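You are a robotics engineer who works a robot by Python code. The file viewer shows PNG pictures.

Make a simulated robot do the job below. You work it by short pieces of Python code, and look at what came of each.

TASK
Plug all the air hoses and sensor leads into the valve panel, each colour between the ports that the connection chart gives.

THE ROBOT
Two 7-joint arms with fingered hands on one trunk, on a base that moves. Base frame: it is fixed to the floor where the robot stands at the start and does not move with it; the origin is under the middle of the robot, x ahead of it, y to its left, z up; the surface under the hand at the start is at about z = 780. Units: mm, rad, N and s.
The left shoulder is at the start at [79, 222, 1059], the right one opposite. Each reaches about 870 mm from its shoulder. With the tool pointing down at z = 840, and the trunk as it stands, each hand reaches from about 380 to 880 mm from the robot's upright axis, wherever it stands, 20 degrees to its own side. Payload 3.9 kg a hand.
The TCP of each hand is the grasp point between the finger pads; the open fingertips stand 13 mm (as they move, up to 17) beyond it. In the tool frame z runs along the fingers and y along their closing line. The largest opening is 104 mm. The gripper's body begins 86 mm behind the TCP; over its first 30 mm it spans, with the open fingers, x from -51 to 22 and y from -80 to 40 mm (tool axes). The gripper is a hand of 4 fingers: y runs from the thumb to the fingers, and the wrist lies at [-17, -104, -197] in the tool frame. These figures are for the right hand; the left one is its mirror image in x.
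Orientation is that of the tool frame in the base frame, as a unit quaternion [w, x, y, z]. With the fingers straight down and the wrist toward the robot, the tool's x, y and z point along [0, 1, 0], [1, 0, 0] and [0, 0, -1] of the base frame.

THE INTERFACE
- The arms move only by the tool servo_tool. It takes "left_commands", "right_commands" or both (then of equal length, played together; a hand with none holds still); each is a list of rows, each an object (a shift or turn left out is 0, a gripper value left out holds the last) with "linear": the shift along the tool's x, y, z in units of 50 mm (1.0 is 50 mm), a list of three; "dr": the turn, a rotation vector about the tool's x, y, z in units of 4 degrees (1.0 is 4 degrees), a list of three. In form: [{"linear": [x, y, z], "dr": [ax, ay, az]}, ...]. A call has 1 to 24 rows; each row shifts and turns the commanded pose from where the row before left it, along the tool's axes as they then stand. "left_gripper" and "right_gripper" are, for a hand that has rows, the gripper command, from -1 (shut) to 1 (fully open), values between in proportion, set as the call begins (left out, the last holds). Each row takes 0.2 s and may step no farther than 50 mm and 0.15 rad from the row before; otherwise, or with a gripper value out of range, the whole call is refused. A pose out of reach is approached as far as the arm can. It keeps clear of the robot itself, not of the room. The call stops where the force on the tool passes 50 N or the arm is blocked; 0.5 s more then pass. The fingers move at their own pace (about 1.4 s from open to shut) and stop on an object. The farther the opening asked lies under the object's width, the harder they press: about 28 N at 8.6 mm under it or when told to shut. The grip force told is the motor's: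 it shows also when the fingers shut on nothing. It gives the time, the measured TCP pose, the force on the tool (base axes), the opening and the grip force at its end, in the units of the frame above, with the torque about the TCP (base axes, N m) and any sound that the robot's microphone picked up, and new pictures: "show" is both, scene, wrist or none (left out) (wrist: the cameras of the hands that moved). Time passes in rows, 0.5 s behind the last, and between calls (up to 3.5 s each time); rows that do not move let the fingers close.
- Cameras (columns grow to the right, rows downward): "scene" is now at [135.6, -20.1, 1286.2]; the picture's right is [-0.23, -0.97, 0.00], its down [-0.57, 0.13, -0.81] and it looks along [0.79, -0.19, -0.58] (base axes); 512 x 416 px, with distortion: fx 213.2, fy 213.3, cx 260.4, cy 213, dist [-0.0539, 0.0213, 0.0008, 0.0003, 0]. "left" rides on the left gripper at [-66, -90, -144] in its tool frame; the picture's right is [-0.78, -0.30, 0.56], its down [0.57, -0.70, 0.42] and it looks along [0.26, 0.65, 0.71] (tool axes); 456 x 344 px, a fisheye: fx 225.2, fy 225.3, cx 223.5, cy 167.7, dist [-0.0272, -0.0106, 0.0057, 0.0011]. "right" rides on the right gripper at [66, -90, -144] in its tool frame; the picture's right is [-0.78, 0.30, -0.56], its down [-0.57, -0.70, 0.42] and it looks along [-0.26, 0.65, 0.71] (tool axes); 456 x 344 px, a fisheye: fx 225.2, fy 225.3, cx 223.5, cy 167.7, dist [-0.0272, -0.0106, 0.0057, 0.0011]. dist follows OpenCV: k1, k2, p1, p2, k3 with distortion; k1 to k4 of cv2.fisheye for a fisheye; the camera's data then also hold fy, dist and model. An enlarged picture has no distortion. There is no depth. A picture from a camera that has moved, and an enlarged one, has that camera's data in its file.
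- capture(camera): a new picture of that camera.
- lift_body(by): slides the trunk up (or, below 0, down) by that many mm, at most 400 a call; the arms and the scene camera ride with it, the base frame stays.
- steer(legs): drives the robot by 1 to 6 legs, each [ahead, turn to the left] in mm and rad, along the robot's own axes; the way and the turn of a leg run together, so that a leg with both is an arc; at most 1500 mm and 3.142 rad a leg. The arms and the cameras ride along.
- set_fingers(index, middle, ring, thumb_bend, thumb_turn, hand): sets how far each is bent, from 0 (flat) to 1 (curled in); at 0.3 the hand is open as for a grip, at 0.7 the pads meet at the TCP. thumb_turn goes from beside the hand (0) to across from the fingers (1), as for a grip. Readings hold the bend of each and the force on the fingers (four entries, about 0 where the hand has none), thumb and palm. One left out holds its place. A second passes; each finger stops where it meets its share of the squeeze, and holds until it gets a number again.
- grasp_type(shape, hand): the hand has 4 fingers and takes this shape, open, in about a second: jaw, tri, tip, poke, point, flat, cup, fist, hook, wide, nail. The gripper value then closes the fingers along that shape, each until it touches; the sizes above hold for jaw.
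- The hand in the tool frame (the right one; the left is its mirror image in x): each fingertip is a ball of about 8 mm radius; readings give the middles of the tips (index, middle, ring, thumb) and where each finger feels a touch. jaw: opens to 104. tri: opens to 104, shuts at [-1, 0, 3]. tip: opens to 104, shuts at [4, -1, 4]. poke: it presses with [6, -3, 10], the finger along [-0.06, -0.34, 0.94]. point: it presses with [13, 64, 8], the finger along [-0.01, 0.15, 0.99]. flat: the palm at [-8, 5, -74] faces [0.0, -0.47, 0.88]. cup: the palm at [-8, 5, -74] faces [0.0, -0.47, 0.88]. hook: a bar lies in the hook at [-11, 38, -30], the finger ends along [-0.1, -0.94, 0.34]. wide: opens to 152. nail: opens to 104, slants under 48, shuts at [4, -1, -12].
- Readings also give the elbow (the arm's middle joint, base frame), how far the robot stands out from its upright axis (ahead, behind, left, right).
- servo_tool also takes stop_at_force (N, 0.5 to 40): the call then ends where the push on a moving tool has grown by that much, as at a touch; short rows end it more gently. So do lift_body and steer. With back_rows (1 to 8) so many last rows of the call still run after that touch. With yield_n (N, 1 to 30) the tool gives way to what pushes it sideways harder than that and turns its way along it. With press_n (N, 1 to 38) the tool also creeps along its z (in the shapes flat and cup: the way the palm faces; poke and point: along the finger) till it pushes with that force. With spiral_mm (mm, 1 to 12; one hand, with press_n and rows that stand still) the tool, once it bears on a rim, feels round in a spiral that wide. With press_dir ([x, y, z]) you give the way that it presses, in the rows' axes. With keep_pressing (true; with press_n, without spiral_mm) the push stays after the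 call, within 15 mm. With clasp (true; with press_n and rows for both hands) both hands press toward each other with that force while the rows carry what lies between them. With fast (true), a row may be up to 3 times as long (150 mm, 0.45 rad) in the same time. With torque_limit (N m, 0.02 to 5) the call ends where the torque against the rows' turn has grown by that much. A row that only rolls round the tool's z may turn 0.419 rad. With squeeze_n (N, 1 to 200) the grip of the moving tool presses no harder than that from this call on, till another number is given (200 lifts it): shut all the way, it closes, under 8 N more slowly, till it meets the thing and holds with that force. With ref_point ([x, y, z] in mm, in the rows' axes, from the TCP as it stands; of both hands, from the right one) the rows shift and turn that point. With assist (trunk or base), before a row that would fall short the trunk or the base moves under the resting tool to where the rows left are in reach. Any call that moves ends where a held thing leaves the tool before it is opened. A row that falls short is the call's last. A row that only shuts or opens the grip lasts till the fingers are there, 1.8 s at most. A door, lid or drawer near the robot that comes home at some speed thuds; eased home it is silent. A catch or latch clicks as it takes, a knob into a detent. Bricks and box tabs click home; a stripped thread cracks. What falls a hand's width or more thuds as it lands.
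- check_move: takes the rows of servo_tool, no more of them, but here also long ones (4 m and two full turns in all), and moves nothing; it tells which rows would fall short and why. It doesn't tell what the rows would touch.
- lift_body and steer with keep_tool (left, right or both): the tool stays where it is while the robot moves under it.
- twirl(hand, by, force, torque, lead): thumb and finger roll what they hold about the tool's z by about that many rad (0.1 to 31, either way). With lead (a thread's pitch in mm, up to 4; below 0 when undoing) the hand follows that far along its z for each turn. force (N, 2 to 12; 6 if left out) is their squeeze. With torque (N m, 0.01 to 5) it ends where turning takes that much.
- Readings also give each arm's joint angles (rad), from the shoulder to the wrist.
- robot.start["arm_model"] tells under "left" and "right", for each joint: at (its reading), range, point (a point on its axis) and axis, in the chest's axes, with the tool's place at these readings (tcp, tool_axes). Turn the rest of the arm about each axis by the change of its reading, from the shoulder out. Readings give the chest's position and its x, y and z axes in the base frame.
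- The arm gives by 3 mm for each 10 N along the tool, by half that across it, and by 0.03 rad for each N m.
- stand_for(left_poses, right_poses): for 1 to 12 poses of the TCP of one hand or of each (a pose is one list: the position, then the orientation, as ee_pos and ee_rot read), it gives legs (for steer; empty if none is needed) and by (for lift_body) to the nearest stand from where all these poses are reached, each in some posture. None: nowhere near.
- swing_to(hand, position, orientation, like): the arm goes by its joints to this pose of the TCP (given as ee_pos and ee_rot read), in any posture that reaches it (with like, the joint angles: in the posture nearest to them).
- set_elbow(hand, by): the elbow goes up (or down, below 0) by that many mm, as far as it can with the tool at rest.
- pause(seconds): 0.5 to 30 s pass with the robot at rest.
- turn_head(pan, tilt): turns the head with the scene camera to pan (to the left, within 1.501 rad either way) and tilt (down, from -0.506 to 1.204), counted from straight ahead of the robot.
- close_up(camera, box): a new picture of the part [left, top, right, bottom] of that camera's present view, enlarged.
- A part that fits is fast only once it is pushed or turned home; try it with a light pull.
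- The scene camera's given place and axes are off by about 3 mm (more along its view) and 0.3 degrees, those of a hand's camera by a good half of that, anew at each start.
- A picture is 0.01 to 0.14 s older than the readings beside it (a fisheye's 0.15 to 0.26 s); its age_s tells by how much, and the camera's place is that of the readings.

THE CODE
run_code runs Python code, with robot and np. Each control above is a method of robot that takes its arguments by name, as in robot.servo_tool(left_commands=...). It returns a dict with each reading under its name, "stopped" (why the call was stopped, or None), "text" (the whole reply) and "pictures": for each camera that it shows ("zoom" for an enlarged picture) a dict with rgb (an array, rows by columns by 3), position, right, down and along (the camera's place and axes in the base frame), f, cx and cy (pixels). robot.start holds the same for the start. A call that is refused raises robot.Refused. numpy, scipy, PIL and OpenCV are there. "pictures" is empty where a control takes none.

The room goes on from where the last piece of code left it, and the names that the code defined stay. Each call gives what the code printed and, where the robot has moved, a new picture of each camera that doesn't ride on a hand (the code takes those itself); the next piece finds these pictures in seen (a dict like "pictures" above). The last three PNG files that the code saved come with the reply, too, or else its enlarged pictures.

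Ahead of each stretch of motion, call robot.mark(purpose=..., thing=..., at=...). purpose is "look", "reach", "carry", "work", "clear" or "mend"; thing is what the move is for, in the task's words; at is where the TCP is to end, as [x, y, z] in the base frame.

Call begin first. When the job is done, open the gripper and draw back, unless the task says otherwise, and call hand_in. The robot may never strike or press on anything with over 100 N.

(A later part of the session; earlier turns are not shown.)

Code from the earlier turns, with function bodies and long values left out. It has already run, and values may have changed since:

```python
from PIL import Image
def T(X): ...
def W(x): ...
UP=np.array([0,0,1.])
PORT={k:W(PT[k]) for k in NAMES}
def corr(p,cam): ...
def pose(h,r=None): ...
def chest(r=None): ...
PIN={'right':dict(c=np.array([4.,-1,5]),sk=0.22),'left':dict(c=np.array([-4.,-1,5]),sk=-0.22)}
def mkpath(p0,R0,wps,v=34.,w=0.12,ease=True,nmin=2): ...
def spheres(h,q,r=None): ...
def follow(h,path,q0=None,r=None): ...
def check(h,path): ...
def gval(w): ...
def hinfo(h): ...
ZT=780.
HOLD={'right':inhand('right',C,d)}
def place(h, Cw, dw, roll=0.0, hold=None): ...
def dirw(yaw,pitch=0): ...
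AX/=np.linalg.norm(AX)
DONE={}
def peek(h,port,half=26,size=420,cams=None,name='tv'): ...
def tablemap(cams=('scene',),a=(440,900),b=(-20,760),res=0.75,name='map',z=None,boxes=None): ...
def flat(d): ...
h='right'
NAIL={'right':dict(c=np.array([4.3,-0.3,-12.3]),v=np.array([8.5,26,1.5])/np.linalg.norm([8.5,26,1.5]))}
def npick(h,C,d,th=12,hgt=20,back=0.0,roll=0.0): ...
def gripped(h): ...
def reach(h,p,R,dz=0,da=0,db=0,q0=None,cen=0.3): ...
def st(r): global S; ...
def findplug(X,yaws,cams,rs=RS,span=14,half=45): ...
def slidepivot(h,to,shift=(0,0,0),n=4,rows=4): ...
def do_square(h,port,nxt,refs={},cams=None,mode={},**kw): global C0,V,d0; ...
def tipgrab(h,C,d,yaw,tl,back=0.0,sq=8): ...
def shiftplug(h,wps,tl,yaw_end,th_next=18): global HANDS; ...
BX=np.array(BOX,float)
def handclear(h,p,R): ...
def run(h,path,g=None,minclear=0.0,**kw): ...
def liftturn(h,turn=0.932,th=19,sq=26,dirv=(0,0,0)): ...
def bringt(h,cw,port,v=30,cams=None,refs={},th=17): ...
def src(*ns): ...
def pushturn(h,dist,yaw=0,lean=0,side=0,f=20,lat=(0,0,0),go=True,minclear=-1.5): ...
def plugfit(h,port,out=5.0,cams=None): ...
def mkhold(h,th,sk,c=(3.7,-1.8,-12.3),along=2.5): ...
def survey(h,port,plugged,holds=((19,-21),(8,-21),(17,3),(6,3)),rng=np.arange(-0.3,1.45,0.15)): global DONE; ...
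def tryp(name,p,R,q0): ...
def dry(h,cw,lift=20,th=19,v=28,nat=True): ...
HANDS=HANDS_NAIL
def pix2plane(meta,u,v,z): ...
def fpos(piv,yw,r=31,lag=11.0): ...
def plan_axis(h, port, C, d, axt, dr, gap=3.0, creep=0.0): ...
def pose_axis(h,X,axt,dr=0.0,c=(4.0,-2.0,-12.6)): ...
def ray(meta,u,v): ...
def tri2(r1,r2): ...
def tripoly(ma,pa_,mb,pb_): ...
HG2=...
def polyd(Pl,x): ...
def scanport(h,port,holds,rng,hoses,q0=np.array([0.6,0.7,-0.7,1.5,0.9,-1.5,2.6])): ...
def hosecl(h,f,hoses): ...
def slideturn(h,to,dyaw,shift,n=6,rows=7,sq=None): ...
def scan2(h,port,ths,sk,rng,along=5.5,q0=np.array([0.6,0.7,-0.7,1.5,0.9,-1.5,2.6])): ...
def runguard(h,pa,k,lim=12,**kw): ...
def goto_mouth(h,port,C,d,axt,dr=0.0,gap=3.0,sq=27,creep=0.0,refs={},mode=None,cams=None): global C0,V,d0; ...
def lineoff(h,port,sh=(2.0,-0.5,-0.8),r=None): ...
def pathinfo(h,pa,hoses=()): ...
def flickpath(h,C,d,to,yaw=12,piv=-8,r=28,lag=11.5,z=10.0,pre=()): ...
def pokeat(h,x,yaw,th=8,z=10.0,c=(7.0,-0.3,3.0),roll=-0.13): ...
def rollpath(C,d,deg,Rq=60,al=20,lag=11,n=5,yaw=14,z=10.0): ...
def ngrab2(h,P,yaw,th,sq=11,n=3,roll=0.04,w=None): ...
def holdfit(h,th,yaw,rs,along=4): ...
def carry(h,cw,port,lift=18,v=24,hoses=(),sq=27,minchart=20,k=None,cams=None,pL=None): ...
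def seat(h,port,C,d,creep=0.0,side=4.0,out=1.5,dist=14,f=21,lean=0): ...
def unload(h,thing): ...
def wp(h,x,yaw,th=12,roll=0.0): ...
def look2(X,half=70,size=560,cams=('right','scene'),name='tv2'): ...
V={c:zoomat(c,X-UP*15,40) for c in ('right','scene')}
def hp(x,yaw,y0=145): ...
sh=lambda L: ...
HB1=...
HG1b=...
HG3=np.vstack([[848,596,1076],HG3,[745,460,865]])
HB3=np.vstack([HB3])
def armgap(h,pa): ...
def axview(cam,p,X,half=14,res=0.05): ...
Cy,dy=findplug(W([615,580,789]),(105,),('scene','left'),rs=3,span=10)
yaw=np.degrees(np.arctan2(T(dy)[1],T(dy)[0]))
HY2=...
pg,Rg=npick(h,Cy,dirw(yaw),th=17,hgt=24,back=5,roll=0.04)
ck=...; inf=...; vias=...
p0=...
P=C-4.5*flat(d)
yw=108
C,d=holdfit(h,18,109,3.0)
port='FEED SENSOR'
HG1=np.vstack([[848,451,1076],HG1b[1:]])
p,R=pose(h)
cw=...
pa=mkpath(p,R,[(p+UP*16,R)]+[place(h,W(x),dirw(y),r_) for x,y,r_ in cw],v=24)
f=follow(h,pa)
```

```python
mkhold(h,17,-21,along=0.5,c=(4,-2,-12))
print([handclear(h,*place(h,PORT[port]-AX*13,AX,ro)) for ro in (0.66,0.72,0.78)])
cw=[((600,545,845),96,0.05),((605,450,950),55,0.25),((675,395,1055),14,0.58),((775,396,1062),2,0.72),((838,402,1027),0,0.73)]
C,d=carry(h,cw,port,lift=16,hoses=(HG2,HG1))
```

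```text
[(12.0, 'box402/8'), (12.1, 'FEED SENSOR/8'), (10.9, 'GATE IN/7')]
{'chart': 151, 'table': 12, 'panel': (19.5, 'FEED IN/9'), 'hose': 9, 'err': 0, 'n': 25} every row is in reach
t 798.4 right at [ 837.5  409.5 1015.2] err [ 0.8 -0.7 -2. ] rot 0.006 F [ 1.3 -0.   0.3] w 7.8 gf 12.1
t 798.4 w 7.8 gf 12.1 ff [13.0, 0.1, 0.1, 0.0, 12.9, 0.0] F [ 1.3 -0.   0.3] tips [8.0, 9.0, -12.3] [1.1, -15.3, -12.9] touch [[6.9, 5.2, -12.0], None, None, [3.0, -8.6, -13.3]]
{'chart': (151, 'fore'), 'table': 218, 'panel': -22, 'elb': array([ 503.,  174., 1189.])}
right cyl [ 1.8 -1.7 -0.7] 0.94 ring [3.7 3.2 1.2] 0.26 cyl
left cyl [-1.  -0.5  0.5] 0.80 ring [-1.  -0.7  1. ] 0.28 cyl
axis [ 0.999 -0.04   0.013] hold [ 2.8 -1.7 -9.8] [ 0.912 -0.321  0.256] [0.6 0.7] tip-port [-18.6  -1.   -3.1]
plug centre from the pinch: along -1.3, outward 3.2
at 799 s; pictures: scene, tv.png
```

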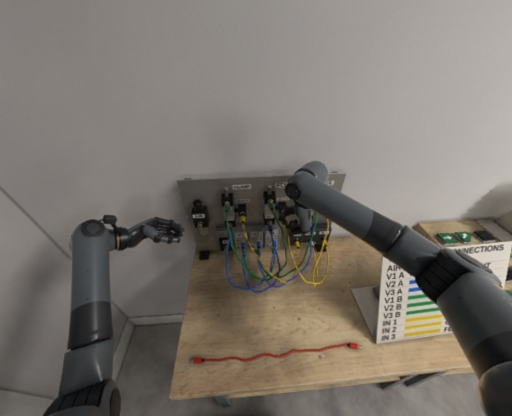

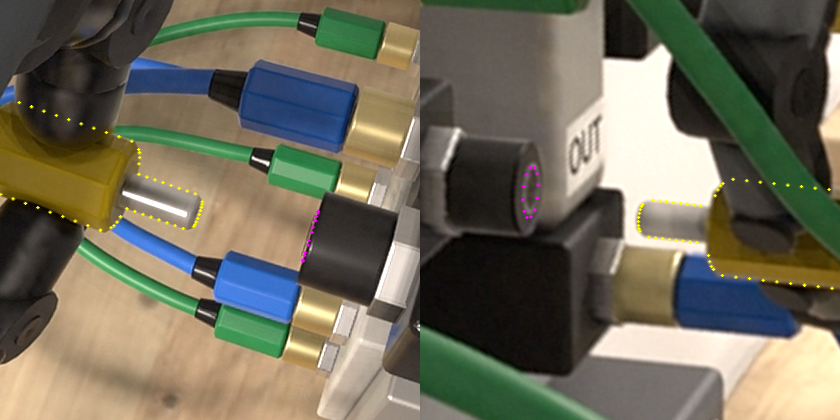

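```python
C,d=goto_mouth(h,port,C,d,[0.908,-0.33,0.26],0.0,gap=3)
def axshow(port,name='tv2'):
    ims=[]
    for cam in V:
        im,n=axview(cam,V[cam],PORT[port]-AX*4);im=np.clip(255*(im/255.*1.5)**0.85,0,255).astype(np.uint8).copy();print(cam,'down is',T(n).round(2).tolist())
        ims.append(im)
    Image.fromarray(np.hstack(ims)).save(name+'.png')
axshow(port)
```

```text
at home (10.9, 'GATE IN/7') cam [ 921.6  344.7 1189. ] chart (156, 'fore')
t 799.9 right at [ 852.3  408.9 1018. ] err [-0.5 -0.9 -0.7] rot 0.007 F [-0.4 -0.3 -0.4] w 7.8 gf 11.9
t 799.9 w 7.8 gf 11.9 ff [13.0, 0.1, 0.1, 0.1, 12.8, 0.0] F [-0.4 -0.3 -0.4] tips [8.0, 9.0, -12.3] [1.1, -15.3, -12.9] touch [[6.9, 5.5, -11.1], None, None, [2.4, -9.0, -13.2]]
right cyl [ 1.3 -1.3 -0.7] 0.97 ring [-2.3 -2.8 -0.7] 0.31 cyl
left cyl [-0.7 -0.4  0.6] 0.81 ring [-3.6 -1.1 -0.1] 0.23 cyl
axis [ 1.    -0.026 -0.009] hold [ 2.9 -1.8 -9.8] [ 0.914 -0.313  0.257] [0.6 0.5] tip-port [-3.5 -1.2 -0.7]
plug centre from the pinch: along -1.2, outward 3.2
right down is [0.0, 0.94, 0.35]
left down is [0.0, 0.31, -0.95]
at 800 s; pictures: scene, tv.png, tv2.png
```

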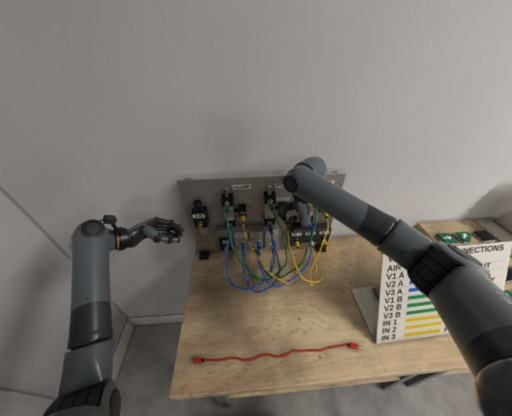

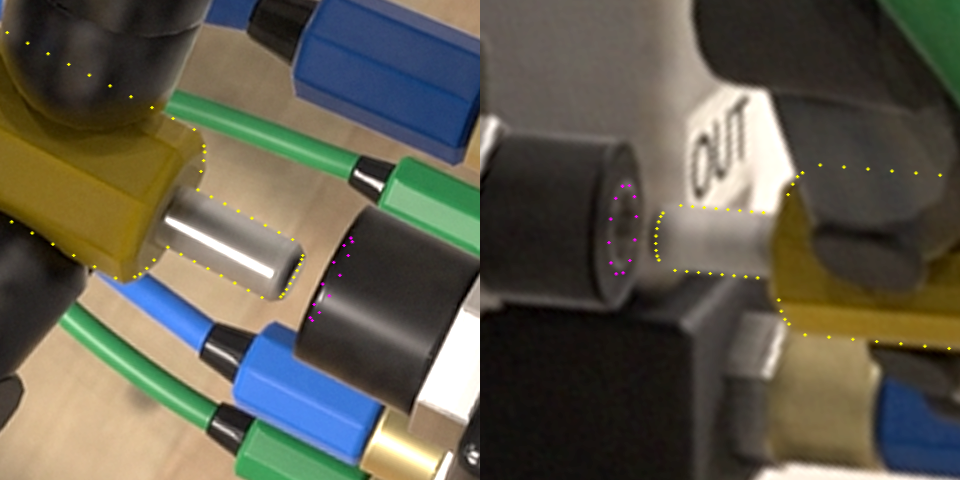

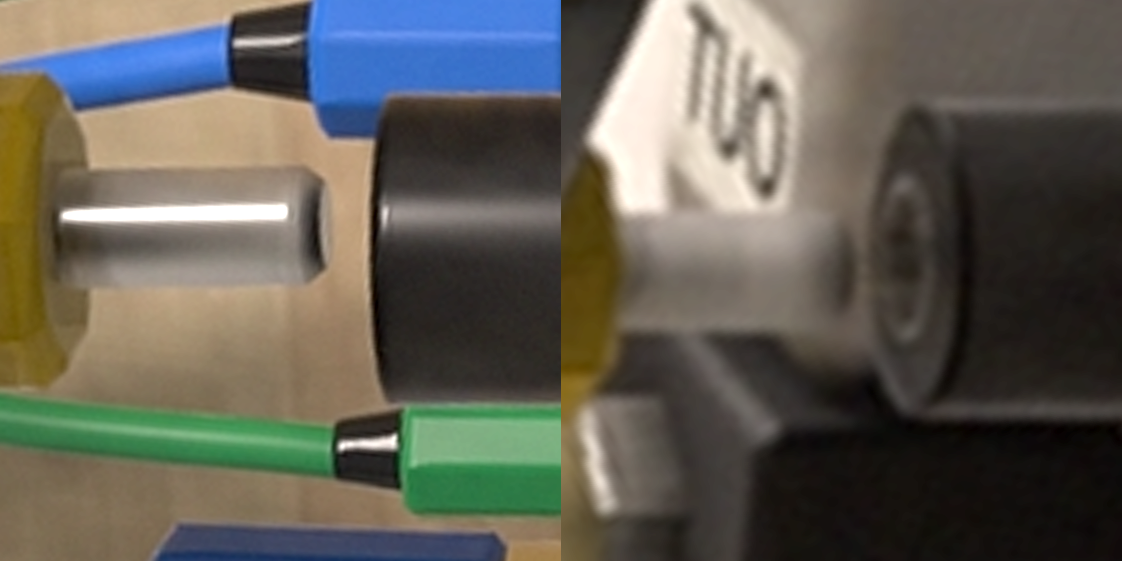

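```python
C=PORT[port]+W([-3.3,-1.0,-0.9])-25*d
ok=seat(h,port,C,d,side=2.0,out=1,dist=14.5);print(ok)
```

```text
moved [8.2 0.5 1. ] cpt [ 859.9  394.5 1038.1] []
t 801.3 w 8.1 gf 21.7 ff [15.1, 0.0, 0.0, 0.0, 14.3, 0.0] F [-3.4 -1.  -0.9] tips [8.0, 9.0, -12.3] [0.1, -15.5, -12.8] touch [[6.8, 5.3, -11.9], None, None, [2.3, -8.5, -13.1]]
depth 4.9475744310287695
[(12.6, 'GATE IN/7'), (12.0, 'GATE IN/7'), (11.3, 'box450/8'), (9.0, 'box450/8'), (7.0, 'box450/8')] ax in tool [ 0.9 -0.3  0.3]
t 802.7 right at [ 870.3  408.3 1018.9] err [-4.7 -2.6 -0.7] rot 0.007 F [-11.9  -2.1  -3. ] w 7.4 gf 26.5
['heard: snap'] moved [ 9.8 -1.1 -0.1]
t 802.7 w 7.4 gf 26.5 ff [26.2, 0.1, 0.0, 0.0, 23.3, 0.0] F [-11.9  -2.1  -3. ] tips [8.0, 9.0, -12.3] [-1.1, -13.1, -13.5] touch [[5.7, 5.9, -11.6], None, None, [1.7, -7.8, -14.0]]
True [-7.6  2.1]
True
at 803 s; pictures: scene, tv.png
```

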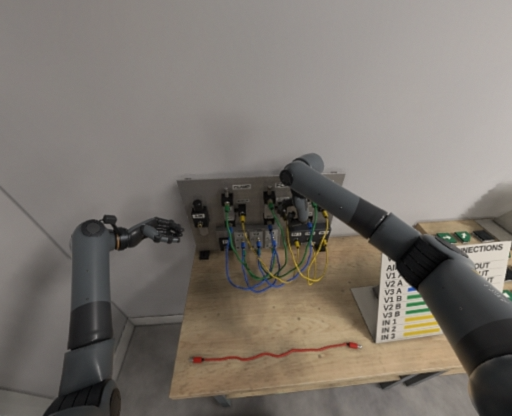

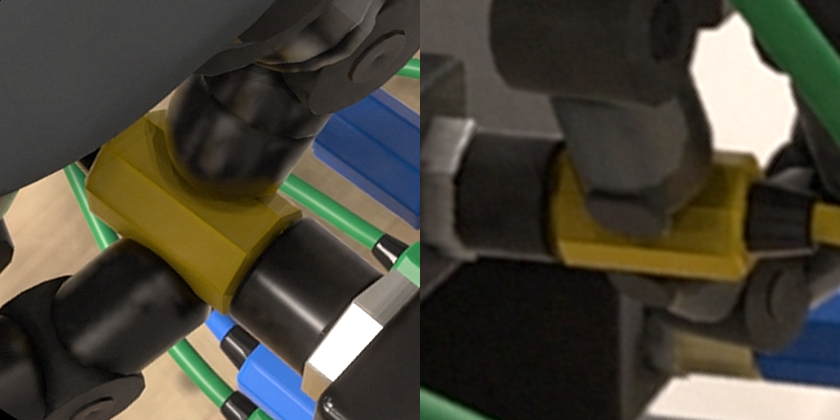

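```python
DONE['FEED SENSOR']='y3'
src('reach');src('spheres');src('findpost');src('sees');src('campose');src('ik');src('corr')
print(NAIL,PIN['left'],HOLD.keys());print(BX.round());print(HANDS)
def hcl(h,p,R,hoses):
    sg=1 if h=='right' else -1;c=np.array([x[0] for x in HANDS],float)*[sg,1,1];rad=np.array([x[1] for x in HANDS],float);x=T(p+c@R.T)
    return round((x[:,2]-rad-ZT)[x[:,1]<790].min()),[round(min(polyd(H,xx)-r_-3 for xx,r_ in zip(x,rad))) for H in hoses]
```

```text
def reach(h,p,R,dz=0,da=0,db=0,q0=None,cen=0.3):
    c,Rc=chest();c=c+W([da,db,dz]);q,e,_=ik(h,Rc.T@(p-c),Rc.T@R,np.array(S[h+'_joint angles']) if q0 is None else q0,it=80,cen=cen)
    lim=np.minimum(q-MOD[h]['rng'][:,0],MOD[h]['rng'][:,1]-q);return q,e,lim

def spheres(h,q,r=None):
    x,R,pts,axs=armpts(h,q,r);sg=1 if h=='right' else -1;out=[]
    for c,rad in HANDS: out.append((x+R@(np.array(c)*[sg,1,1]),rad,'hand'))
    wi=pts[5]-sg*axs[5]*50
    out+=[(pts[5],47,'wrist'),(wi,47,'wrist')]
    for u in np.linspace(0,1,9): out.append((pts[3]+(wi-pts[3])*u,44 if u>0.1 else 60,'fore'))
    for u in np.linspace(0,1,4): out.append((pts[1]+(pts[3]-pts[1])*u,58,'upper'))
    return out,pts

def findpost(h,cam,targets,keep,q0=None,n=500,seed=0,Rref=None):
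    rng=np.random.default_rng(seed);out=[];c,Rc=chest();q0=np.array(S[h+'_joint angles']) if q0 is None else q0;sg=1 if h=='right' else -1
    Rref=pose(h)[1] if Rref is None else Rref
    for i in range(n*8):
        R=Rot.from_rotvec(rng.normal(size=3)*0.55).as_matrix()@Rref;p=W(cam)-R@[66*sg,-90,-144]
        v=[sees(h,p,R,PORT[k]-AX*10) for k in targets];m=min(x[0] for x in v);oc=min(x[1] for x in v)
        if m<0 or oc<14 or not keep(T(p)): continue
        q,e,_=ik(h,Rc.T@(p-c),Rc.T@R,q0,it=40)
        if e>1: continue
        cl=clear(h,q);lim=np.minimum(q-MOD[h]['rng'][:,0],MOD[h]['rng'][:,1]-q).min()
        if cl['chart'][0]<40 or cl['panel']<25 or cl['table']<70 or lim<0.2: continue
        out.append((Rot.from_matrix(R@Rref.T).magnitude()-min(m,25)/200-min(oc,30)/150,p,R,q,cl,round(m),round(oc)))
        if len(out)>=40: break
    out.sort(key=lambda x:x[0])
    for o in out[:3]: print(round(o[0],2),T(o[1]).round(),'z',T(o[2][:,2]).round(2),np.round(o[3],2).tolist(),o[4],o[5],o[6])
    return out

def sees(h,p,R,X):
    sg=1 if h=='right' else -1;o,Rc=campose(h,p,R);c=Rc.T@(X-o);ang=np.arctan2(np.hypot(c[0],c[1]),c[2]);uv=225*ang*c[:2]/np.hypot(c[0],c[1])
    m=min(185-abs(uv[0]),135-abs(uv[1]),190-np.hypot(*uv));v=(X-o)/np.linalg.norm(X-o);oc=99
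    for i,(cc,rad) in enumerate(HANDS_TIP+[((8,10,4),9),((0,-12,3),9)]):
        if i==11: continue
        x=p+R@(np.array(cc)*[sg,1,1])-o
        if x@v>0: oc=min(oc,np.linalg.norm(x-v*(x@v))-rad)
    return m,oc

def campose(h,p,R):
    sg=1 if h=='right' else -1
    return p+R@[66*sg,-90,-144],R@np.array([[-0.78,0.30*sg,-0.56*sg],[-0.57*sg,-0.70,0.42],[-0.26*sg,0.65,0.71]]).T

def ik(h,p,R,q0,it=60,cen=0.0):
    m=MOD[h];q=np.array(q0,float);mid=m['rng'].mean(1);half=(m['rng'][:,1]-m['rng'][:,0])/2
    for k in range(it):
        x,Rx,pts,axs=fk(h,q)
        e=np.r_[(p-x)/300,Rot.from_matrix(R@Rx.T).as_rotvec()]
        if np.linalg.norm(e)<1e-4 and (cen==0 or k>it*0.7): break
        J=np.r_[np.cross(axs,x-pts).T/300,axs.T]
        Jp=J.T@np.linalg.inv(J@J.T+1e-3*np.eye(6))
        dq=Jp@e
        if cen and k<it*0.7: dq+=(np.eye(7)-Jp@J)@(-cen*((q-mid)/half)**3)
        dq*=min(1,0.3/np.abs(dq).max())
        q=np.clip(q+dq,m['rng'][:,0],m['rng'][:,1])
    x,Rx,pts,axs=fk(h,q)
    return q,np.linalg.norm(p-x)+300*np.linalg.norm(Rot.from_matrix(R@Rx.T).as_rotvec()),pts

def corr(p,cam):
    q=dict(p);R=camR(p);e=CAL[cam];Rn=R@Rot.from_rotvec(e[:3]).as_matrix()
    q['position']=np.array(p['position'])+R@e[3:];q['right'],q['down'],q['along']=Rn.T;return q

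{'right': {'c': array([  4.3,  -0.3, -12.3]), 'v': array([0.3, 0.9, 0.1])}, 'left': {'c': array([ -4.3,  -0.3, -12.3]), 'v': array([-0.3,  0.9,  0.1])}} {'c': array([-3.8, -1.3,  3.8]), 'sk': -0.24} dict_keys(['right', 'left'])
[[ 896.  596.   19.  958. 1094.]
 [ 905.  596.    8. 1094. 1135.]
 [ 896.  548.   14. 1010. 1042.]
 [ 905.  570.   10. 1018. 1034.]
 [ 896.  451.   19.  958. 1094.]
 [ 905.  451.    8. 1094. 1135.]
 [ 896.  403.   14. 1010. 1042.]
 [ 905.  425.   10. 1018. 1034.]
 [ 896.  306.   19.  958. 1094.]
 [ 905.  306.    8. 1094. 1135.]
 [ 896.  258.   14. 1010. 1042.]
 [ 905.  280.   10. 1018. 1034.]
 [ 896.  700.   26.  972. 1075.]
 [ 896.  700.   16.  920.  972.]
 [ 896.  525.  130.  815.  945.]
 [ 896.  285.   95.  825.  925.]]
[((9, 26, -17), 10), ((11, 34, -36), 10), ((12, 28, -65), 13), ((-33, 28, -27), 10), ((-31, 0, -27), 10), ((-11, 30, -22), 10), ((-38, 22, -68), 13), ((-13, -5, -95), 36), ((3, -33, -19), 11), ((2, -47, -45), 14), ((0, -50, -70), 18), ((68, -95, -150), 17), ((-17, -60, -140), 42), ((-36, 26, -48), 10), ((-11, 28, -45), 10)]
at 803 s; pictures: none, as the robot has not moved
```

```python
H0=dict(HOLD);PIN['left'].update(NAIL['left']);sk0=PIN['right']['sk']
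HG1V=np.array([[848,554,845],[800,552,838],[765,530,835],[750,480,845]],float)
for hh in ('left','right'):
  sg=1 if hh=='right' else -1
  for port_ in ('P','AIR'):
    for th in (17,24):
        mkhold(hh,th,-20,along=4,c=(4,-2,-12));o=[]
        for ro in (np.arange(-0.9,1.0,0.2) if hh=='right' else np.arange(0.1,1.6,0.15)):
            p_,R_=place(hh,PORT[port_]-AX*13,AX,sg*ro);c=handclear(hh,p_,R_);tb,ho=hcl(hh,p_,R_,(HB3,HG3,HB1))
            qq,e,lim=reach(hh,p_,R_,q0=np.array([0.7,0.3,0,1.2,0.6,-1.7,2.3]) if hh=='right' else None,cen=0.02)
            if c[0]>-3: print(hh,port_,th,'%.2f'%ro,c,'table',tb,'hose',ho,'cam',T(p_+R_@[68*sg,-95,-150]).round(),'e%.0f'%e,'lim %.2f'%lim.min(),qq.round(1))
HOLD.update(H0);PIN['right']['sk']=sk0
c,Rc=chest();print(T(c),T(Rc[:,0]));print([T(spheres(x,np.array(S[x+'_joint angles']))[1][1]).round() for x in ('left','right')])
```

```text
left P 17 1.15 (-2.4, 'box700/11') table 39 hose [62, 109, 57] cam [913. 741. 978.] e0 lim 0.39 [ 0.7 -0.   0.2  0.9  0.5 -1.5  2.1]
left P 17 1.30 (7.6, 'plate/11') table 35 hose [72, 129, 58] cam [913. 758. 959.] e0 lim 0.44 [ 0.7  0.   0.2  0.8  0.7 -1.4  2. ]
left P 17 1.45 (7.5, 'plate/11') table 30 hose [79, 147, 60] cam [913. 772. 938.] e0 lim 0.49 [ 0.8  0.1  0.2  0.7  0.8 -1.4  1.9]
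left P 24 0.55 (3.7, 'CLAMP OUT/12') table 50 hose [-8, 33, 39] cam [ 893.  652. 1027.] e0 lim 0.17 [ 0.7 -0.2  0.1  0.9 -0.3 -1.4  2.4]
left P 24 1.15 (2.0, 'box700/11') table 39 hose [58, 102, 53] cam [894. 745. 980.] e0 lim 0.33 [ 0.6 -0.1  0.2  1.   0.4 -1.4  2.2]
left P 24 1.30 (13.7, 'box525/8') table 34 hose [70, 121, 54] cam [894. 762. 961.] e0 lim 0.37 [ 0.6 -0.   0.2  1.   0.6 -1.4  2.1]
left P 24 1.45 (13.7, 'box525/8') table 30 hose [78, 140, 56] cam [894. 777. 939.] e0 lim 0.42 [ 0.6  0.   0.3  0.9  0.8 -1.4  2. ]
left AIR 17 0.10 (8.5, 'plate/11') table 203 hose [73, 29, 154] cam [ 913.  651. 1158.] e0 lim 0.14 [ 0.8 -0.2  0.   1.  -0.6 -1.9  2.2]
left AIR 17 0.25 (10.1, 'plate/11') table 200 hose [76, 48, 158] cam [ 913.  676. 1164.] e0 lim 0.13 [ 0.8 -0.1  0.1  1.1 -0.4 -1.9  2.2]
left AIR 17 0.40 (10.7, 'plate/11') table 196 hose [80, 65, 162] cam [ 913.  702. 1165.] e0 lim 0.11 [ 0.8 -0.1  0.1  1.2 -0.3 -1.9  2.2]
left AIR 17 0.55 (9.7, 'plate/11') table 192 hose [84, 76, 167] cam [ 913.  727. 1163.] e0 lim 0.10 [ 0.8 -0.   0.1  1.2 -0.1 -1.9  2.2]
left AIR 17 0.70 (7.9, 'plate/11') table 188 hose [88, 84, 169] cam [ 913.  752. 1157.] e0 lim 0.09 [ 0.7 -0.   0.1  1.3  0.1 -1.9  2.2]
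left AIR 17 0.85 (7.5, 'plate/11') table 185 hose [91, 91, 171] cam [ 914.  776. 1148.] e0 lim 0.10 [ 0.7  0.   0.1  1.3  0.3 -1.9  2.2]
left AIR 17 1.00 (7.4, 'plate/11') table 182 hose [93, 99, 169] cam [ 914.  799. 1134.] e0 lim 0.12 [ 0.7  0.1  0.2  1.3  0.4 -1.9  2.2]
left AIR 17 1.15 (7.3, 'plate/11') table 179 hose [94, 102, 166] cam [ 914.  818. 1118.] e0 lim 0.14 [ 0.7  0.1  0.2  1.3  0.6 -1.9  2.2]
left AIR 17 1.30 (7.2, 'plate/11') table 174 hose [93, 106, 162] cam [ 914.  836. 1099.] e0 lim 0.17 [ 0.7  0.2  0.2  1.3  0.8 -1.8  2.2]
left AIR 17 1.45 (7.2, 'plate/11') table 170 hose [91, 110, 158] cam [ 914.  850. 1078.] e0 lim 0.20 [ 0.7  0.2  0.3  1.2  0.9 -1.8  2.2]
left AIR 24 0.10 (13.6, 'box700/8') table 197 hose [72, 29, 154] cam [ 893.  651. 1163.] e0 lim 0.19 [ 0.7 -0.2  0.1  1.1 -0.7 -1.8  2.2]
left AIR 24 0.25 (13.5, 'box700/8') table 195 hose [76, 48, 158] cam [ 893.  677. 1168.] e0 lim 0.21 [ 0.7 -0.2  0.1  1.2 -0.5 -1.8  2.2]
left AIR 24 0.40 (13.5, 'box700/8') table 193 hose [80, 64, 162] cam [ 894.  704. 1170.] e0 lim 0.19 [ 0.7 -0.1  0.1  1.3 -0.3 -1.8  2.2]
left AIR 24 0.55 (13.5, 'box700/8') table 190 hose [84, 75, 163] cam [ 894.  730. 1167.] e0 lim 0.17 [ 0.7 -0.1  0.1  1.3 -0.2 -1.8  2.2]
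left AIR 24 0.70 (13.5, 'box700/8') table 187 hose [86, 83, 165] cam [ 894.  756. 1161.] e0 lim 0.16 [ 0.7 -0.1  0.1  1.4  0.  -1.8  2.2]
left AIR 24 0.85 (13.4, 'box700/8') table 184 hose [87, 91, 166] cam [ 894.  780. 1151.] e0 lim 0.16 [ 0.6 -0.   0.2  1.4  0.2 -1.8  2.3]
left AIR 24 1.00 (13.4, 'box700/8') table 181 hose [89, 99, 164] cam [ 894.  802. 1137.] e0 lim 0.18 [ 0.6  0.   0.2  1.4  0.4 -1.8  2.3]
left AIR 24 1.15 (13.4, 'box700/8') table 178 hose [90, 102, 162] cam [ 894.  823. 1120.] e0 lim 0.20 [ 0.6  0.1  0.2  1.4  0.5 -1.8  2.3]
left AIR 24 1.30 (13.4, 'box700/8') table 174 hose [87, 107, 159] cam [ 894.  840. 1100.] e0 lim 0.22 [ 0.6  0.1  0.3  1.4  0.7 -1.8  2.3]
left AIR 24 1.45 (13.4, 'box700/8') table 170 hose [85, 110, 155] cam [ 894.  855. 1078.] e0 lim 0.25 [ 0.6  0.1  0.3  1.3  0.9 -1.8  2.3]
right P 17 -0.90 (7.5, 'plate/11') table 46 hose [61, 131, 43] cam [914. 788. 901.] e272 lim 0.00 [ 1.4 -0.4 -2.4  0.3  1.5 -2.   2.9]
right P 17 -0.70 (7.5, 'plate/11') table 51 hose [53, 127, 40] cam [913. 775. 933.] e255 lim 0.00 [ 1.4 -0.4 -2.2  0.2  1.5 -2.   2.9]
right P 17 -0.50 (7.6, 'plate/11') table 57 hose [43, 113, 35] cam [913. 756. 962.] e225 lim 0.00 [ 1.3 -0.4 -2.2  0.1  1.5 -1.8  2.9]
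right P 17 0.30 (3.4, 'V1 A/2') table 59 hose [1, 45, 9] cam [ 913.  638. 1025.] e61 lim 0.03 [ 1.3 -0.2 -1.8  0.4  1.6 -1.3  3. ]
right P 24 -0.90 (13.6, 'box525/8') table 46 hose [59, 130, 41] cam [894. 791. 904.] e281 lim 0.00 [ 1.3 -0.4 -2.5  0.2  1.5 -2.   2.9]
right P 24 -0.70 (13.6, 'box525/8') table 52 hose [52, 123, 38] cam [894. 778. 937.] e226 lim 0.00 [ 1.4 -0.4 -2.4  0.3  1.5 -1.9  2.9]
right P 24 -0.50 (13.6, 'box525/8') table 58 hose [41, 111, 34] cam [894. 758. 966.] e217 lim 0.00 [ 1.3 -0.4 -2.3  0.1  1.5 -1.8  2.9]
right P 24 0.30 (5.4, 'box595/11') table 55 hose [3, 44, 9] cam [ 893.  637. 1029.] e77 lim 0.00 [ 1.4 -0.2 -1.9  0.5  1.6 -1.2  3. ]
right AIR 17 -0.90 (7.1, 'plate/11') table 185 hose [85, 94, 169] cam [ 914.  865. 1041.] e344 lim 0.00 [ 1.5 -0.4 -2.4  0.1  1.5 -2.   2.8]
right AIR 17 -0.70 (7.2, 'plate/11') table 191 hose [80, 87, 164] cam [ 914.  853. 1073.] e302 lim 0.00 [ 1.7 -0.4 -2.1  0.2  1.5 -2.   2.9]
right AIR 17 -0.50 (7.3, 'plate/11') table 197 hose [76, 82, 159] cam [ 914.  834. 1102.] e227 lim 0.00 [ 1.7 -0.4 -1.9  0.3  1.5 -2.   2.9]
right AIR 17 -0.30 (7.4, 'plate/11') table 203 hose [72, 77, 154] cam [ 914.  810. 1126.] e206 lim 0.00 [ 1.7 -0.4 -1.9  0.2  1.5 -1.9  2.9]
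right AIR 17 -0.10 (7.5, 'plate/11') table 206 hose [69, 68, 149] cam [ 914.  781. 1145.] e173 lim 0.00 [ 1.6 -0.4 -1.8  0.1  1.5 -1.8  2.9]
right AIR 17 0.10 (8.1, 'plate/11') table 203 hose [62, 61, 145] cam [ 913.  750. 1158.] e107 lim 0.00 [ 1.6 -0.4 -1.7  0.2  1.6 -1.7  2.9]
right AIR 17 0.30 (10.3, 'plate/11') table 198 hose [56, 53, 142] cam [ 913.  716. 1165.] e80 lim 0.01 [ 1.6 -0.2 -1.6  0.4  1.6 -1.5  3. ]
right AIR 17 0.50 (10.3, 'plate/11') table 193 hose [53, 39, 135] cam [ 913.  682. 1164.] e41 lim 0.03 [ 1.6 -0.2 -1.5  0.5  1.6 -1.4  3. ]
right AIR 17 0.70 (8.4, 'plate/11') table 188 hose [44, 27, 130] cam [ 913.  648. 1157.] e20 lim 0.08 [ 1.5 -0.1 -1.4  0.5  1.6 -1.3  2.9]
right AIR 17 0.90 (-1.4, 'box595/11') table 184 hose [36, 19, 125] cam [ 913.  617. 1144.] e0 lim 0.16 [ 1.4 -0.2 -0.7  0.4  1.  -1.3  2.7]
right AIR 24 -0.90 (13.3, 'box700/8') table 186 hose [81, 93, 164] cam [ 894.  869. 1044.] e333 lim 0.00 [ 1.4 -0.4 -2.4  0.1  1.5 -2.   2.8]
right AIR 24 -0.70 (13.5, 'box700/8') table 191 hose [78, 87, 161] cam [ 894.  856. 1076.] e311 lim 0.00 [ 1.5 -0.4 -2.3  0.1  1.5 -2.   2.9]
right AIR 24 -0.50 (13.8, 'box700/8') table 197 hose [73, 82, 156] cam [ 894.  836. 1106.] e275 lim 0.00 [ 1.5 -0.4 -2.1  0.1  1.5 -1.9  2.9]
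right AIR 24 -0.30 (13.9, 'box700/8') table 201 hose [70, 77, 151] cam [ 894.  811. 1130.] e232 lim 0.00 [ 1.5 -0.4 -2.   0.1  1.5 -1.8  2.9]
right AIR 24 -0.10 (13.7, 'box700/8') table 201 hose [68, 69, 148] cam [ 894.  782. 1150.] e173 lim 0.00 [ 1.6 -0.4 -1.9  0.1  1.5 -1.7  2.9]
right AIR 24 0.10 (13.4, 'box700/8') table 197 hose [61, 62, 145] cam [ 894.  749. 1163.] e112 lim 0.00 [ 1.6 -0.4 -1.8  0.1  1.6 -1.6  2.9]
right AIR 24 0.30 (13.3, 'box700/8') table 195 hose [56, 56, 141] cam [ 894.  715. 1169.] e97 lim 0.00 [ 1.6 -0.4 -1.7  0.1  1.6 -1.4  2.9]
right AIR 24 0.50 (13.3, 'box700/8') table 191 hose [53, 43, 134] cam [ 893.  679. 1168.] e50 lim 0.00 [ 1.6 -0.4 -1.6  0.1  1.6 -1.3  2.9]
right AIR 24 0.70 (13.3, 'box700/8') table 187 hose [45, 31, 130] cam [ 893.  645. 1161.] e1 lim 0.03 [ 1.5 -0.2 -1.4  0.4  1.6 -1.2  3. ]
right AIR 24 0.90 (2.0, 'box595/11') table 183 hose [37, 23, 125] cam [ 893.  613. 1146.] e0 lim 0.11 [ 1.1 -0.3 -0.4  0.7  0.5 -1.4  2.9]
[ 194.7  537.1 1297.4] [ 1. -0.  0.]
[array([ 278.,  757., 1299.]), array([ 274.,  314., 1307.])]
at 803 s; pictures: none, as the robot has not moved
```

```python
H0=dict(HOLD);sk0=PIN['right']['sk']
p,R=pose(h)
for th in (18,23):
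  mkhold(h,th,-20,along=4,c=(4,-2,-12))
  for ro in (0.6,0.7,0.78,0.85):
    q_=place(h,PORT['AIR']-AX*8,AX,ro);q2=place(h,PORT['AIR']-AX*45,AX,ro)
    pa=mkpath(p,R,[(p+W([-90,0,50]),R),place(h,W([700,620,1100]),AX,ro),q2,q_],v=40)
    print(th,ro,handclear(h,*q_),check(h,pa)[:260])
DONE['AIR']='x'
HRa=np.array([[848,700,994],[810,697,982],[760,688,950],[710,672,905],[690,655,870]],float)
for th in (18,23):
  mkhold('left',th,-20,along=4,c=(4,-2,-12))
  for ro in (1.3,1.45,1.6,1.75):
    q_=place('left',PORT['P']-AX*13,AX,-ro);qq,e,lim=reach('left',*q_,cen=0.02)
    print('left P',th,ro,handclear('left',*q_),hcl('left',*q_,(HRa,)),hosecl('left',[(qq,0)],(HRa,)),'e%.0f'%e,qq.round(1))
del DONE['AIR']
# left hand's yaw range at the left red plug
for yw in (0,20,35,50,65,80,90):
    q_=npick('left',W([527,702,0]),dirw(yw),th=20,hgt=1,roll=0.04);o=[]
    for q0 in ([0.3,0.3,0,1.9,0,-1,2.5],[0.3,0.5,-0.8,1.9,2.5,1,-0.6],[0.3,0.3,0.5,1.9,-2.5,1,-0.6]):
        qq,e,lim=reach('left',*q_,q0=np.array(q0,float),cen=0.05);o.append('e%.0f lim%.2f %s'%(e,lim.min(),qq.round(1)))
    print(yw,o)
HOLD.update(H0);PIN['right']['sk']=sk0
z=robot.capture(camera='scene')['pictures']['scene'];pc=corr(z,'scene')
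dv=pc['along']+pc['right']*(128-z['cx'])/z['f']+pc['down']*(322-z['cy'])/z['f'];print('corner',T(pc['position']-dv*pc['position'][2]/dv[2]))
```

```text
18 0.6 (7.3, 'box700/8') right hand would fall short: row 10, 11, 12, 13, 14, 15 (row 10: the arm would meet the robot's body; short by 26.0 mm and 0.0 rad; no clear posture reaches the last pose from here; it does with the base 100.0 mm ahead and 0.0 to the left; it does with the too
18 0.7 (6.3, 'plate/11') right hand would fall short: row 11, 12, 13, 14, 15 (row 11: the arm would meet the robot's body; short by 27.0 mm and 0.0 rad; no clear posture reaches the last pose from here; it does with the base 100.0 mm ahead and 0.0 to the left; it does with the tool tu
18 0.78 (5.8, 'plate/11') right hand would fall short: row 12, 13, 14 (row 12: the arm would meet the robot's body; short by 40.0 mm and 0.0 rad; the last pose is in reach with the trunk moved by -100.0 mm; with assist the robot looks for a place from which the rows are in reach)
18 0.85 (5.9, 'plate/11') right hand would fall short: row 17 (row 17: the arm is stretched; short by 5.0 mm and 0.0 rad; the last pose is in reach with the trunk moved by -50.0 mm; with assist the robot looks for a place from which the rows are in reach)
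23 0.6 (8.1, 'box700/8') right hand would fall short: row 9, 10, 11, 12, 13, 14, 15 (row 9: the arm would meet the robot's body; short by 24.0 mm and 0.017 rad; no clear posture reaches the last pose from here; it does with the base 100.0 mm ahead and 0.0 to the left; it does with the
23 0.7 (8.1, 'box700/8') right hand would fall short: row 10, 11, 12, 13, 14, 15 (row 10: the arm would meet the robot's body; short by 26.0 mm and 0.0 rad; the last pose is in reach with the trunk moved by -50.0 mm; with assist the robot looks for a place from which the rows are in r
23 0.78 (8.2, 'box700/8') right hand would fall short: row 11, 12, 13, 14, 15 (row 11: the arm would meet the robot's body; short by 28.0 mm and 0.017 rad; another posture of the arm reaches the last pose; with assist the robot looks for a place from which the rows are in reach)
23 0.85 (6.6, 'box595/11') right hand would fall short: row 11, 12, 13, 14, 15 (row 11: the arm would meet the robot's body; short by 14.0 mm and 0.0 rad; another posture of the arm reaches the last pose; with assist the robot looks for a place from which the rows are in reach)
left P 18 1.3 (8.3, 'AIR/12') (35, [2]) [2] e0 [ 0.7  0.   0.2  0.8  0.7 -1.4  2. ]
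left P 18 1.45 (10.3, 'plate/11') (30, [22]) [12] e0 [ 0.7  0.1  0.3  0.7  0.8 -1.4  1.9]
left P 18 1.6 (10.2, 'plate/11') (27, [41]) [31] e0 [ 0.9  0.2 -0.1  0.4  1.4 -1.3  1.7]
left P 18 1.75 (10.2, 'plate/11') (22, [59]) [44] e18 [ 0.9  0.3 -0.1  0.3  1.6 -1.4  1.7]
left P 23 1.3 (13.5, 'box525/8') (34, [-3]) [-2] e0 [ 0.6 -0.   0.2  1.   0.6 -1.4  2.1]
left P 23 1.45 (13.5, 'box525/8') (30, [16]) [12] e0 [ 0.6  0.   0.3  0.9  0.8 -1.4  2. ]
left P 23 1.6 (13.5, 'box525/8') (27, [35]) [28] e0 [ 0.7  0.1  0.3  0.7  0.9 -1.4  1.9]
left P 23 1.75 (13.5, 'box525/8') (22, [52]) [48] e5 [ 0.8  0.3 -0.1  0.4  1.6 -1.3  1.8]
0 ['e0 lim0.31 [-0.5 -0.1 -0.6  1.7 -0.9 -1.6  2.5]', 'e0 lim0.34 [-0.5 -0.1 -0.4  2.   2.3  1.6 -0.9]', 'e0 lim0.31 [ 0.8  0.7 -1.6  1.8 -2.4  1.7  0.4]']
20 ['e0 lim0.15 [-0.4 -0.3 -0.5  1.6 -0.9 -1.7  2.8]', 'e0 lim0.17 [-0.4 -0.2 -0.3  1.9  2.2  1.8 -0.7]', 'e0 lim0.28 [ 0.8  0.7 -1.5  1.6 -2.2  1.7  0.6]']
35 ['e0 lim0.05 [-0.3 -0.4 -0.4  1.5 -0.9 -1.8  2.9]', 'e0 lim0.08 [-0.3 -0.3 -0.2  1.8  2.2  1.9 -0.6]', 'e0 lim0.28 [ 0.8  0.7 -1.5  1.6 -2.1  1.7  0.7]']
50 ['e44 lim0.00 [-0.2 -0.4 -0.2  1.5 -0.8 -1.9  3. ]', 'e0 lim0.00 [-0.2 -0.4 -0.1  1.8  2.2  1.9 -0.4]', 'e0 lim0.29 [ 0.7  0.7 -1.4  1.5 -2.1  1.7  0.8]']
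65 ['e126 lim0.00 [-0.1 -0.4 -0.   1.4 -0.8 -1.9  3. ]', 'e8 lim0.00 [-0.2 -0.4  0.   1.7  2.3  2.  -0.2]', 'e0 lim0.29 [ 0.6  0.7 -1.2  1.4 -2.   1.7  0.9]']
80 ['e198 lim0.00 [ 0.  -0.4  0.2  1.4 -0.8 -2.   3. ]', 'e43 lim0.00 [-0.1 -0.4  0.2  1.7  2.4  2.  -0. ]', 'e0 lim0.30 [ 0.5  0.7 -1.1  1.4 -2.   1.7  1.1]']
90 ['e243 lim0.00 [ 0.1 -0.4  0.4  1.4 -0.9 -2.   3. ]', 'e58 lim0.00 [-0.  -0.4  0.3  1.6  2.5  2.   0.1]', 'e0 lim0.31 [ 0.5  0.7 -1.   1.4 -1.9  1.7  1.1]']
corner [1019.8 1387.8    0. ]
at 803 s; pictures: scene
```

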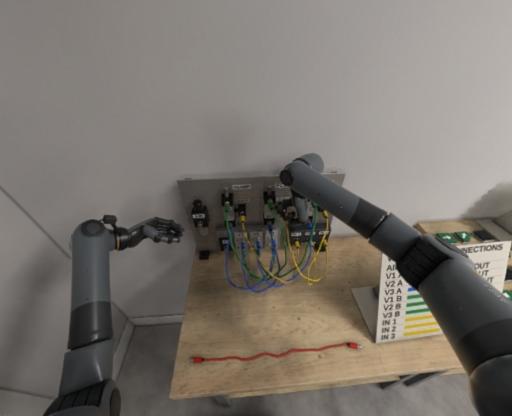

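```python
Cr,dr_=findplug(W([527,702,789]),(90,),('scene',),span=8);yaw=np.degrees(np.arctan2(T(dr_)[1],T(dr_)[0]))
p,R=pose(h);p0=p-AX*6
pg,Rg=npick(h,Cr,dirw(yaw-4),th=12,hgt=24,back=3,roll=0.04)
vias=[wp(h,(775,394,1068),3,16,0.7),wp(h,(640,470,1030),35,15,0.35),wp(h,(545,660,880),78,12,0.08)]
pa=mkpath(p0,R,[(p0+W([-26,-4,11]),R)]+vias+[(pg,Rg)])
f=follow(h,pa);inf=pathinfo(h,pa,(HG3,HB3));ck=check(h,pa);print(inf,hosecl(h,f,(HG2,)),hosecl(h,f,(HG1,)),armgap(h,pa),ck[:200])
mkhold(h,12,-20,along=3,c=(4,-2,-12))
for X,y in (((640,705,788),5),((620,705,788),10),((600,705,788),12),((660,695,788),5)):
    q_=place(h,W(X),dirw(y),0.04);pb=pa+mkpath(pg,Rg,[(q_[0]+UP*20,q_[1]),q_],v=20);fb=follow(h,pb)
    ql=npick('left',W(X),dirw(y),th=21,hgt=1,roll=0.04);qq,e,lim=reach('left',*ql,q0=np.array([0.3,0.3,0,1.9,0,-1,2.5]),cen=0.05)
    print(X,y,check(h,pb)[:150],hosecl(h,fb[-3:],(HG3,HB3)),armgap(h,pb)[-3:],'left e%.0f lim%.2f'%(e,lim.min()),qq.round(1),hosecl('left',[(qq,0)],(HG3,HB3)))
```

```text
plug [526.3 702.  789. ] yaw 86.9 pitch 0.2 [0.7]
{'chart': 147, 'table': 26, 'panel': (52.9, 'FEED IN/8'), 'hose': 103, 'err': 0, 'n': 20} [13, 15, 31, 47, 65, 85, 104, 121, 137, 151, 167, 183, 194, 205, 221, 234, 235, 240, 245, 248] [20, 24, 48, 69, 88, 101, 113, 126, 139, 151, 162, 177, 194, 211, 226, 242, 258, 270, 271, 272] [327, 327, 327, 327, 319, 308, 297, 286, 257, 231, 204, 178, 150, 124, 94, 67, 52, 39, 36, 35] every row is in reach
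(640, 705, 788) 5 right hand would fall short: row 16, 17, 18, 19, 20, 21, 22, 23, 24 (row 16: the arm would meet the robot's body; short by 13.0 mm and 0.157 rad; the  [-29, -27, -16] [140, 107, 63] left e0 lim0.24 [-0.1 -0.2 -0.4  1.4 -0.8 -1.7  2.6] [28]
(620, 705, 788) 10 right hand would fall short: row 16, 17, 18, 19, 20, 21, 22, 23, 24 (row 16: the arm would meet the robot's body; short by 7.0 mm and 0.105 rad; the l [47, 6, 22] [88, 160, 132] left e0 lim0.20 [-0.1 -0.2 -0.4  1.4 -0.8 -1.7  2.6] [40]
(600, 705, 788) 12 right hand would fall short: row 16, 17, 18, 19, 20, 21, 22, 23, 24 (row 16: the arm would meet the robot's body; short by 6.0 mm and 0.105 rad; the l [66, 45, 77] [94, 138, 84] left e0 lim0.19 [-0.2 -0.2 -0.4  1.5 -0.8 -1.7  2.7] [54]
(660, 695, 788) 5 right hand would fall short: row 16, 17, 18, 19, 20, 21, 22, 23, 24 (row 16: the arm would meet the robot's body; short by 14.0 mm and 0.157 rad; the  [554, 566, 580] [329, 329, 327] left e0 lim0.23 [ 0.  -0.2 -0.4  1.3 -0.7 -1.7  2.6] [11]
at 803 s; pictures: scene, tv.png
```

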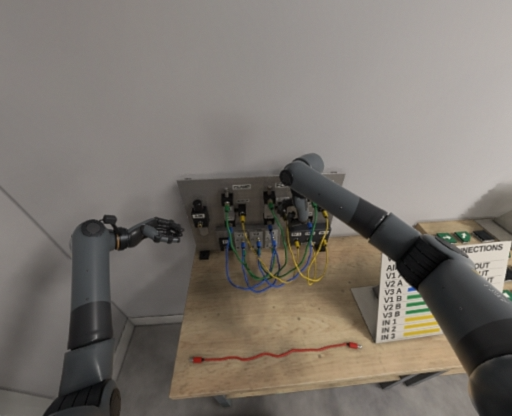

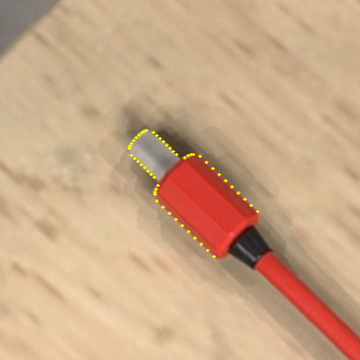

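```python
def yawlim(hh,X,th,roll=0.04,dz=0):
    sg=1 if hh=='right' else -1;q=np.array([0.3,0.4,-1.0,1.8,0,-1.2,1.6]);last=None
    for y in np.arange(100,-60,-5):
        q_=npick(hh,W([X[0],X[1],0]),dirw(sg*y),th=th,hgt=1,roll=roll);q,e,lim=reach(hh,*q_,q0=q,cen=0.03,dz=dz)
        if e>1 or lim.min()<0.06: break
        last=(sg*y,q.round(1))
    return last
for X in ((530,700),(600,720),(680,730),(740,720),(620,640),(600,535),(650,450),(640,350)):
    print(X,'R',yawlim('right',X,12),yawlim('right',X,12,0.3)[0],'L',yawlim('left',X,20),'dz+100',yawlim('right',X,12,dz=100)[0],yawlim('left',X,20,dz=100)[0])
print({k:v for k,v in S.items() if 'stand' in k or 'trunk' in k or 'chest' in k or 'base' in k})
```

```text
(530, 700) R (np.int64(65), array([-0.1, -0.3, -1.2,  1.1, -0.8, -1.5,  2.1])) 55 L (np.int64(25), array([-0.4, -0.3, -0.4,  1.6, -0.9, -1.8,  2.8])) dz+100 80 20
(600, 720) R (np.int64(75), array([ 0.3, -0.3, -1.2,  1. , -0.5, -1.4,  2. ])) 60 L (np.int64(25), array([-0.1, -0.3, -0.3,  1.4, -0.8, -1.8,  2.7])) dz+100 95 20
Traceback (most recent call last):
  File "code409", line 9, in <module>
    print(X,'R',yawlim('right',X,12),yawlim('right',X,12,0.3)[0],'L',yawlim('left',X,20),'dz+100',yawlim('right',X,12,dz=100)[0],yawlim('left',X,20,dz=100)[0])
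                                                                                                  ~~~~~~~~~~~~~~~~~~~~~~~~~~~^^^
TypeError: 'NoneType' object is not subscriptable
at 803 s; pictures: none, as the robot has not moved
```

```python
g=lambda x:None if x is None else int(x[0])
for X in ((530,700),(600,720),(680,730),(600,640),(600,535),(650,450),(640,350)):
    print(X,[(dz,g(yawlim('right',X,12,dz=dz)),g(yawlim('left',X,20,dz=dz))) for dz in (0,-100,-200)])
for dz,da in ((0,0),(-60,0),(-120,0),(-180,0),(0,60),(-100,60)):
    mkhold(h,21,-20,along=4,c=(4,-2,-12));o=[]
    for ro in (0.5,0.6,0.7,0.8):
        q_=place(h,PORT['AIR']-AX*8,AX,ro);qq,e,lim=reach(h,*q_,dz=dz,da=da,q0=np.array([1.1,0.2,-0.7,1.2,1.1,-1.6,2.9]),cen=0.02);o.append('%.1f e%.0f lim%.2f %s'%(ro,e,lim.min(),qq.round(1)))
    print(dz,da,o)
print([k for k in S.keys()]);print(S['text'][-900:])
```

```text
(530, 700) [(0, 65, 25), (-100, 70, 20), (-200, 80, None)]
(600, 720) [(0, 75, 25), (-100, 70, 15), (-200, 75, None)]
(680, 730) [(0, 85, 35), (-100, 70, 20), (-200, 60, -5)]
(600, 640) [(0, 45, 15), (-100, 50, 5), (-200, 65, None)]
(600, 535) [(0, 15, -10), (-100, 25, -20), (-200, 45, -35)]
(650, 450) [(0, -5, -30), (-100, 10, -35), (-200, 30, -45)]
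(640, 350) [(0, -25, -65), (-100, -5, -60), (-200, 20, -65)]
0 0 ['0.5 e62 lim0.00 [ 1.6 -0.1 -1.5  0.6  1.6 -1.3  3. ]', '0.6 e43 lim0.00 [ 1.5 -0.1 -1.5  0.6  1.6 -1.3  3. ]', '0.7 e20 lim0.00 [ 1.5 -0.1 -1.4  0.6  1.6 -1.2  3. ]', '0.8 e2 lim0.13 [ 1.5 -0.2 -1.3  0.4  1.6 -1.2  2.9]']
-60 0 ['0.5 e48 lim0.00 [ 1.6 -0.1 -1.5  0.6  1.6 -1.4  3. ]', '0.6 e31 lim0.00 [ 1.6 -0.1 -1.4  0.6  1.6 -1.4  3. ]', '0.7 e3 lim0.11 [ 1.6 -0.2 -1.3  0.3  1.6 -1.3  2.9]', '0.8 e0 lim0.06 [ 1.4 -0.1 -0.8  0.6  1.  -1.4  2.9]']
-120 0 ['0.5 e25 lim0.03 [ 1.8 -0.2 -1.4  0.4  1.6 -1.5  3. ]', '0.6 e13 lim0.04 [ 1.7 -0.2 -1.3  0.4  1.6 -1.5  3. ]', '0.7 e0 lim0.10 [ 1.7 -0.2 -1.   0.4  1.3 -1.5  2.9]', '0.8 e0 lim0.02 [ 1.5 -0.1 -0.8  0.7  1.1 -1.5  3. ]']
-180 0 ['0.5 e34 lim0.06 [ 1.9 -0.3 -1.3  0.1  1.6 -1.6  2.8]', '0.6 e21 lim0.07 [ 1.9 -0.3 -1.2  0.1  1.6 -1.6  2.8]', '0.7 e2 lim0.10 [ 1.8 -0.1 -1.2  0.4  1.6 -1.5  2.9]', '0.8 e0 lim0.02 [ 1.6 -0.1 -0.7  0.7  1.1 -1.6  3. ]']
0 60 ['0.5 e1 lim0.00 [ 1.2 -0.4 -0.7  0.6  0.5 -1.6  3. ]', '0.6 e0 lim0.00 [ 1.1 -0.3 -0.7  0.8  0.5 -1.6  3. ]', '0.7 e0 lim0.00 [ 1.  -0.3 -0.6  0.9  0.5 -1.6  3. ]', '0.8 e0 lim0.00 [ 1.  -0.2 -0.6  1.   0.5 -1.6  3. ]']
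-100 60 ['0.5 e1 lim0.00 [ 1.3 -0.3 -0.5  0.8  0.5 -1.9  3. ]', '0.6 e0 lim0.00 [ 1.2 -0.3 -0.5  0.9  0.5 -1.8  3. ]', '0.7 e0 lim0.00 [ 1.1 -0.3 -0.5  1.   0.5 -1.8  3. ]', '0.8 e0 lim0.00 [ 1.1 -0.3 -0.5  1.1  0.5 -1.8  3. ]']
['stopped', 'text', 'time', 'left_ee_pos', 'left_ee_rot', 'left_force', 'left_ft_torque', 'left_grip_width', 'left_grip_force', 'left_shape', 'left_bend', 'left_finger forces', 'left_fingertips', 'left_joint angles', 'left_elbow', 'right_ee_pos', 'right_ee_rot', 'right_force', 'right_ft_torque', 'right_grip_width', 'right_grip_force', 'right_shape', 'right_bend', 'right_finger forces', 'right_fingertips', 'right_touch', 'right_joint angles', 'right_elbow', "right joints allow a turn about the tool's z of", 'trunk travel left (down, up)', 'robot x, y, heading', 'stands out', 'chest position', 'chest axes', 'head pan, tilt', 'heard', 'stops so far', 'pictures']
ight_force: [-10.3, 6.3, -3.0]
right_ft_torque: [0.02, -0.09, -0.19]
right_grip_width: 7.4
right_grip_force: 26.5
right_shape: nail
right_bend: [0.75, 1.0, 1.0, 0.5, 1.0]
right_finger forces: [26.2, 0.1, 0.0, 0.0, 23.3, 0.0]
right_fingertips: [[8.0, 9.0, -12.3], [-10.8, -2.3, -57.8], [-30.4, -4.7, -63.5], [-1.1, -13.1, -13.5]]
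right_touch: [[5.7, 5.9, -11.6], -, -, [1.7, -7.8, -14.0]]
right_joint angles: [1.028, 0.607, -0.819, 1.309, 1.223, -1.62, 2.73]
right_elbow: [532.1, -193.3, 1203.9]
right joints allow a turn about the tool's z of: [0.873, -3.665]
trunk travel left (down, up): [-751.0, 189.0]
robot x, y, heading: [503.9, 273.2, -0.758]
stands out: [755.0, 235.0, 470.0, 402.0]
chest position: [501.7, 273.2, 1297.4]
chest axes: [[0.7254, -0.6883, 0.0021], [0.6883, 0.7254, 0.0005], [-0.0018, 0.0011, 1.0]]
head pan, tilt: [-0.051, 0.721]
heard: snap
stops so far: 1, the hardest at 64 N
at 803 s; pictures: none, as the robot has not moved
```

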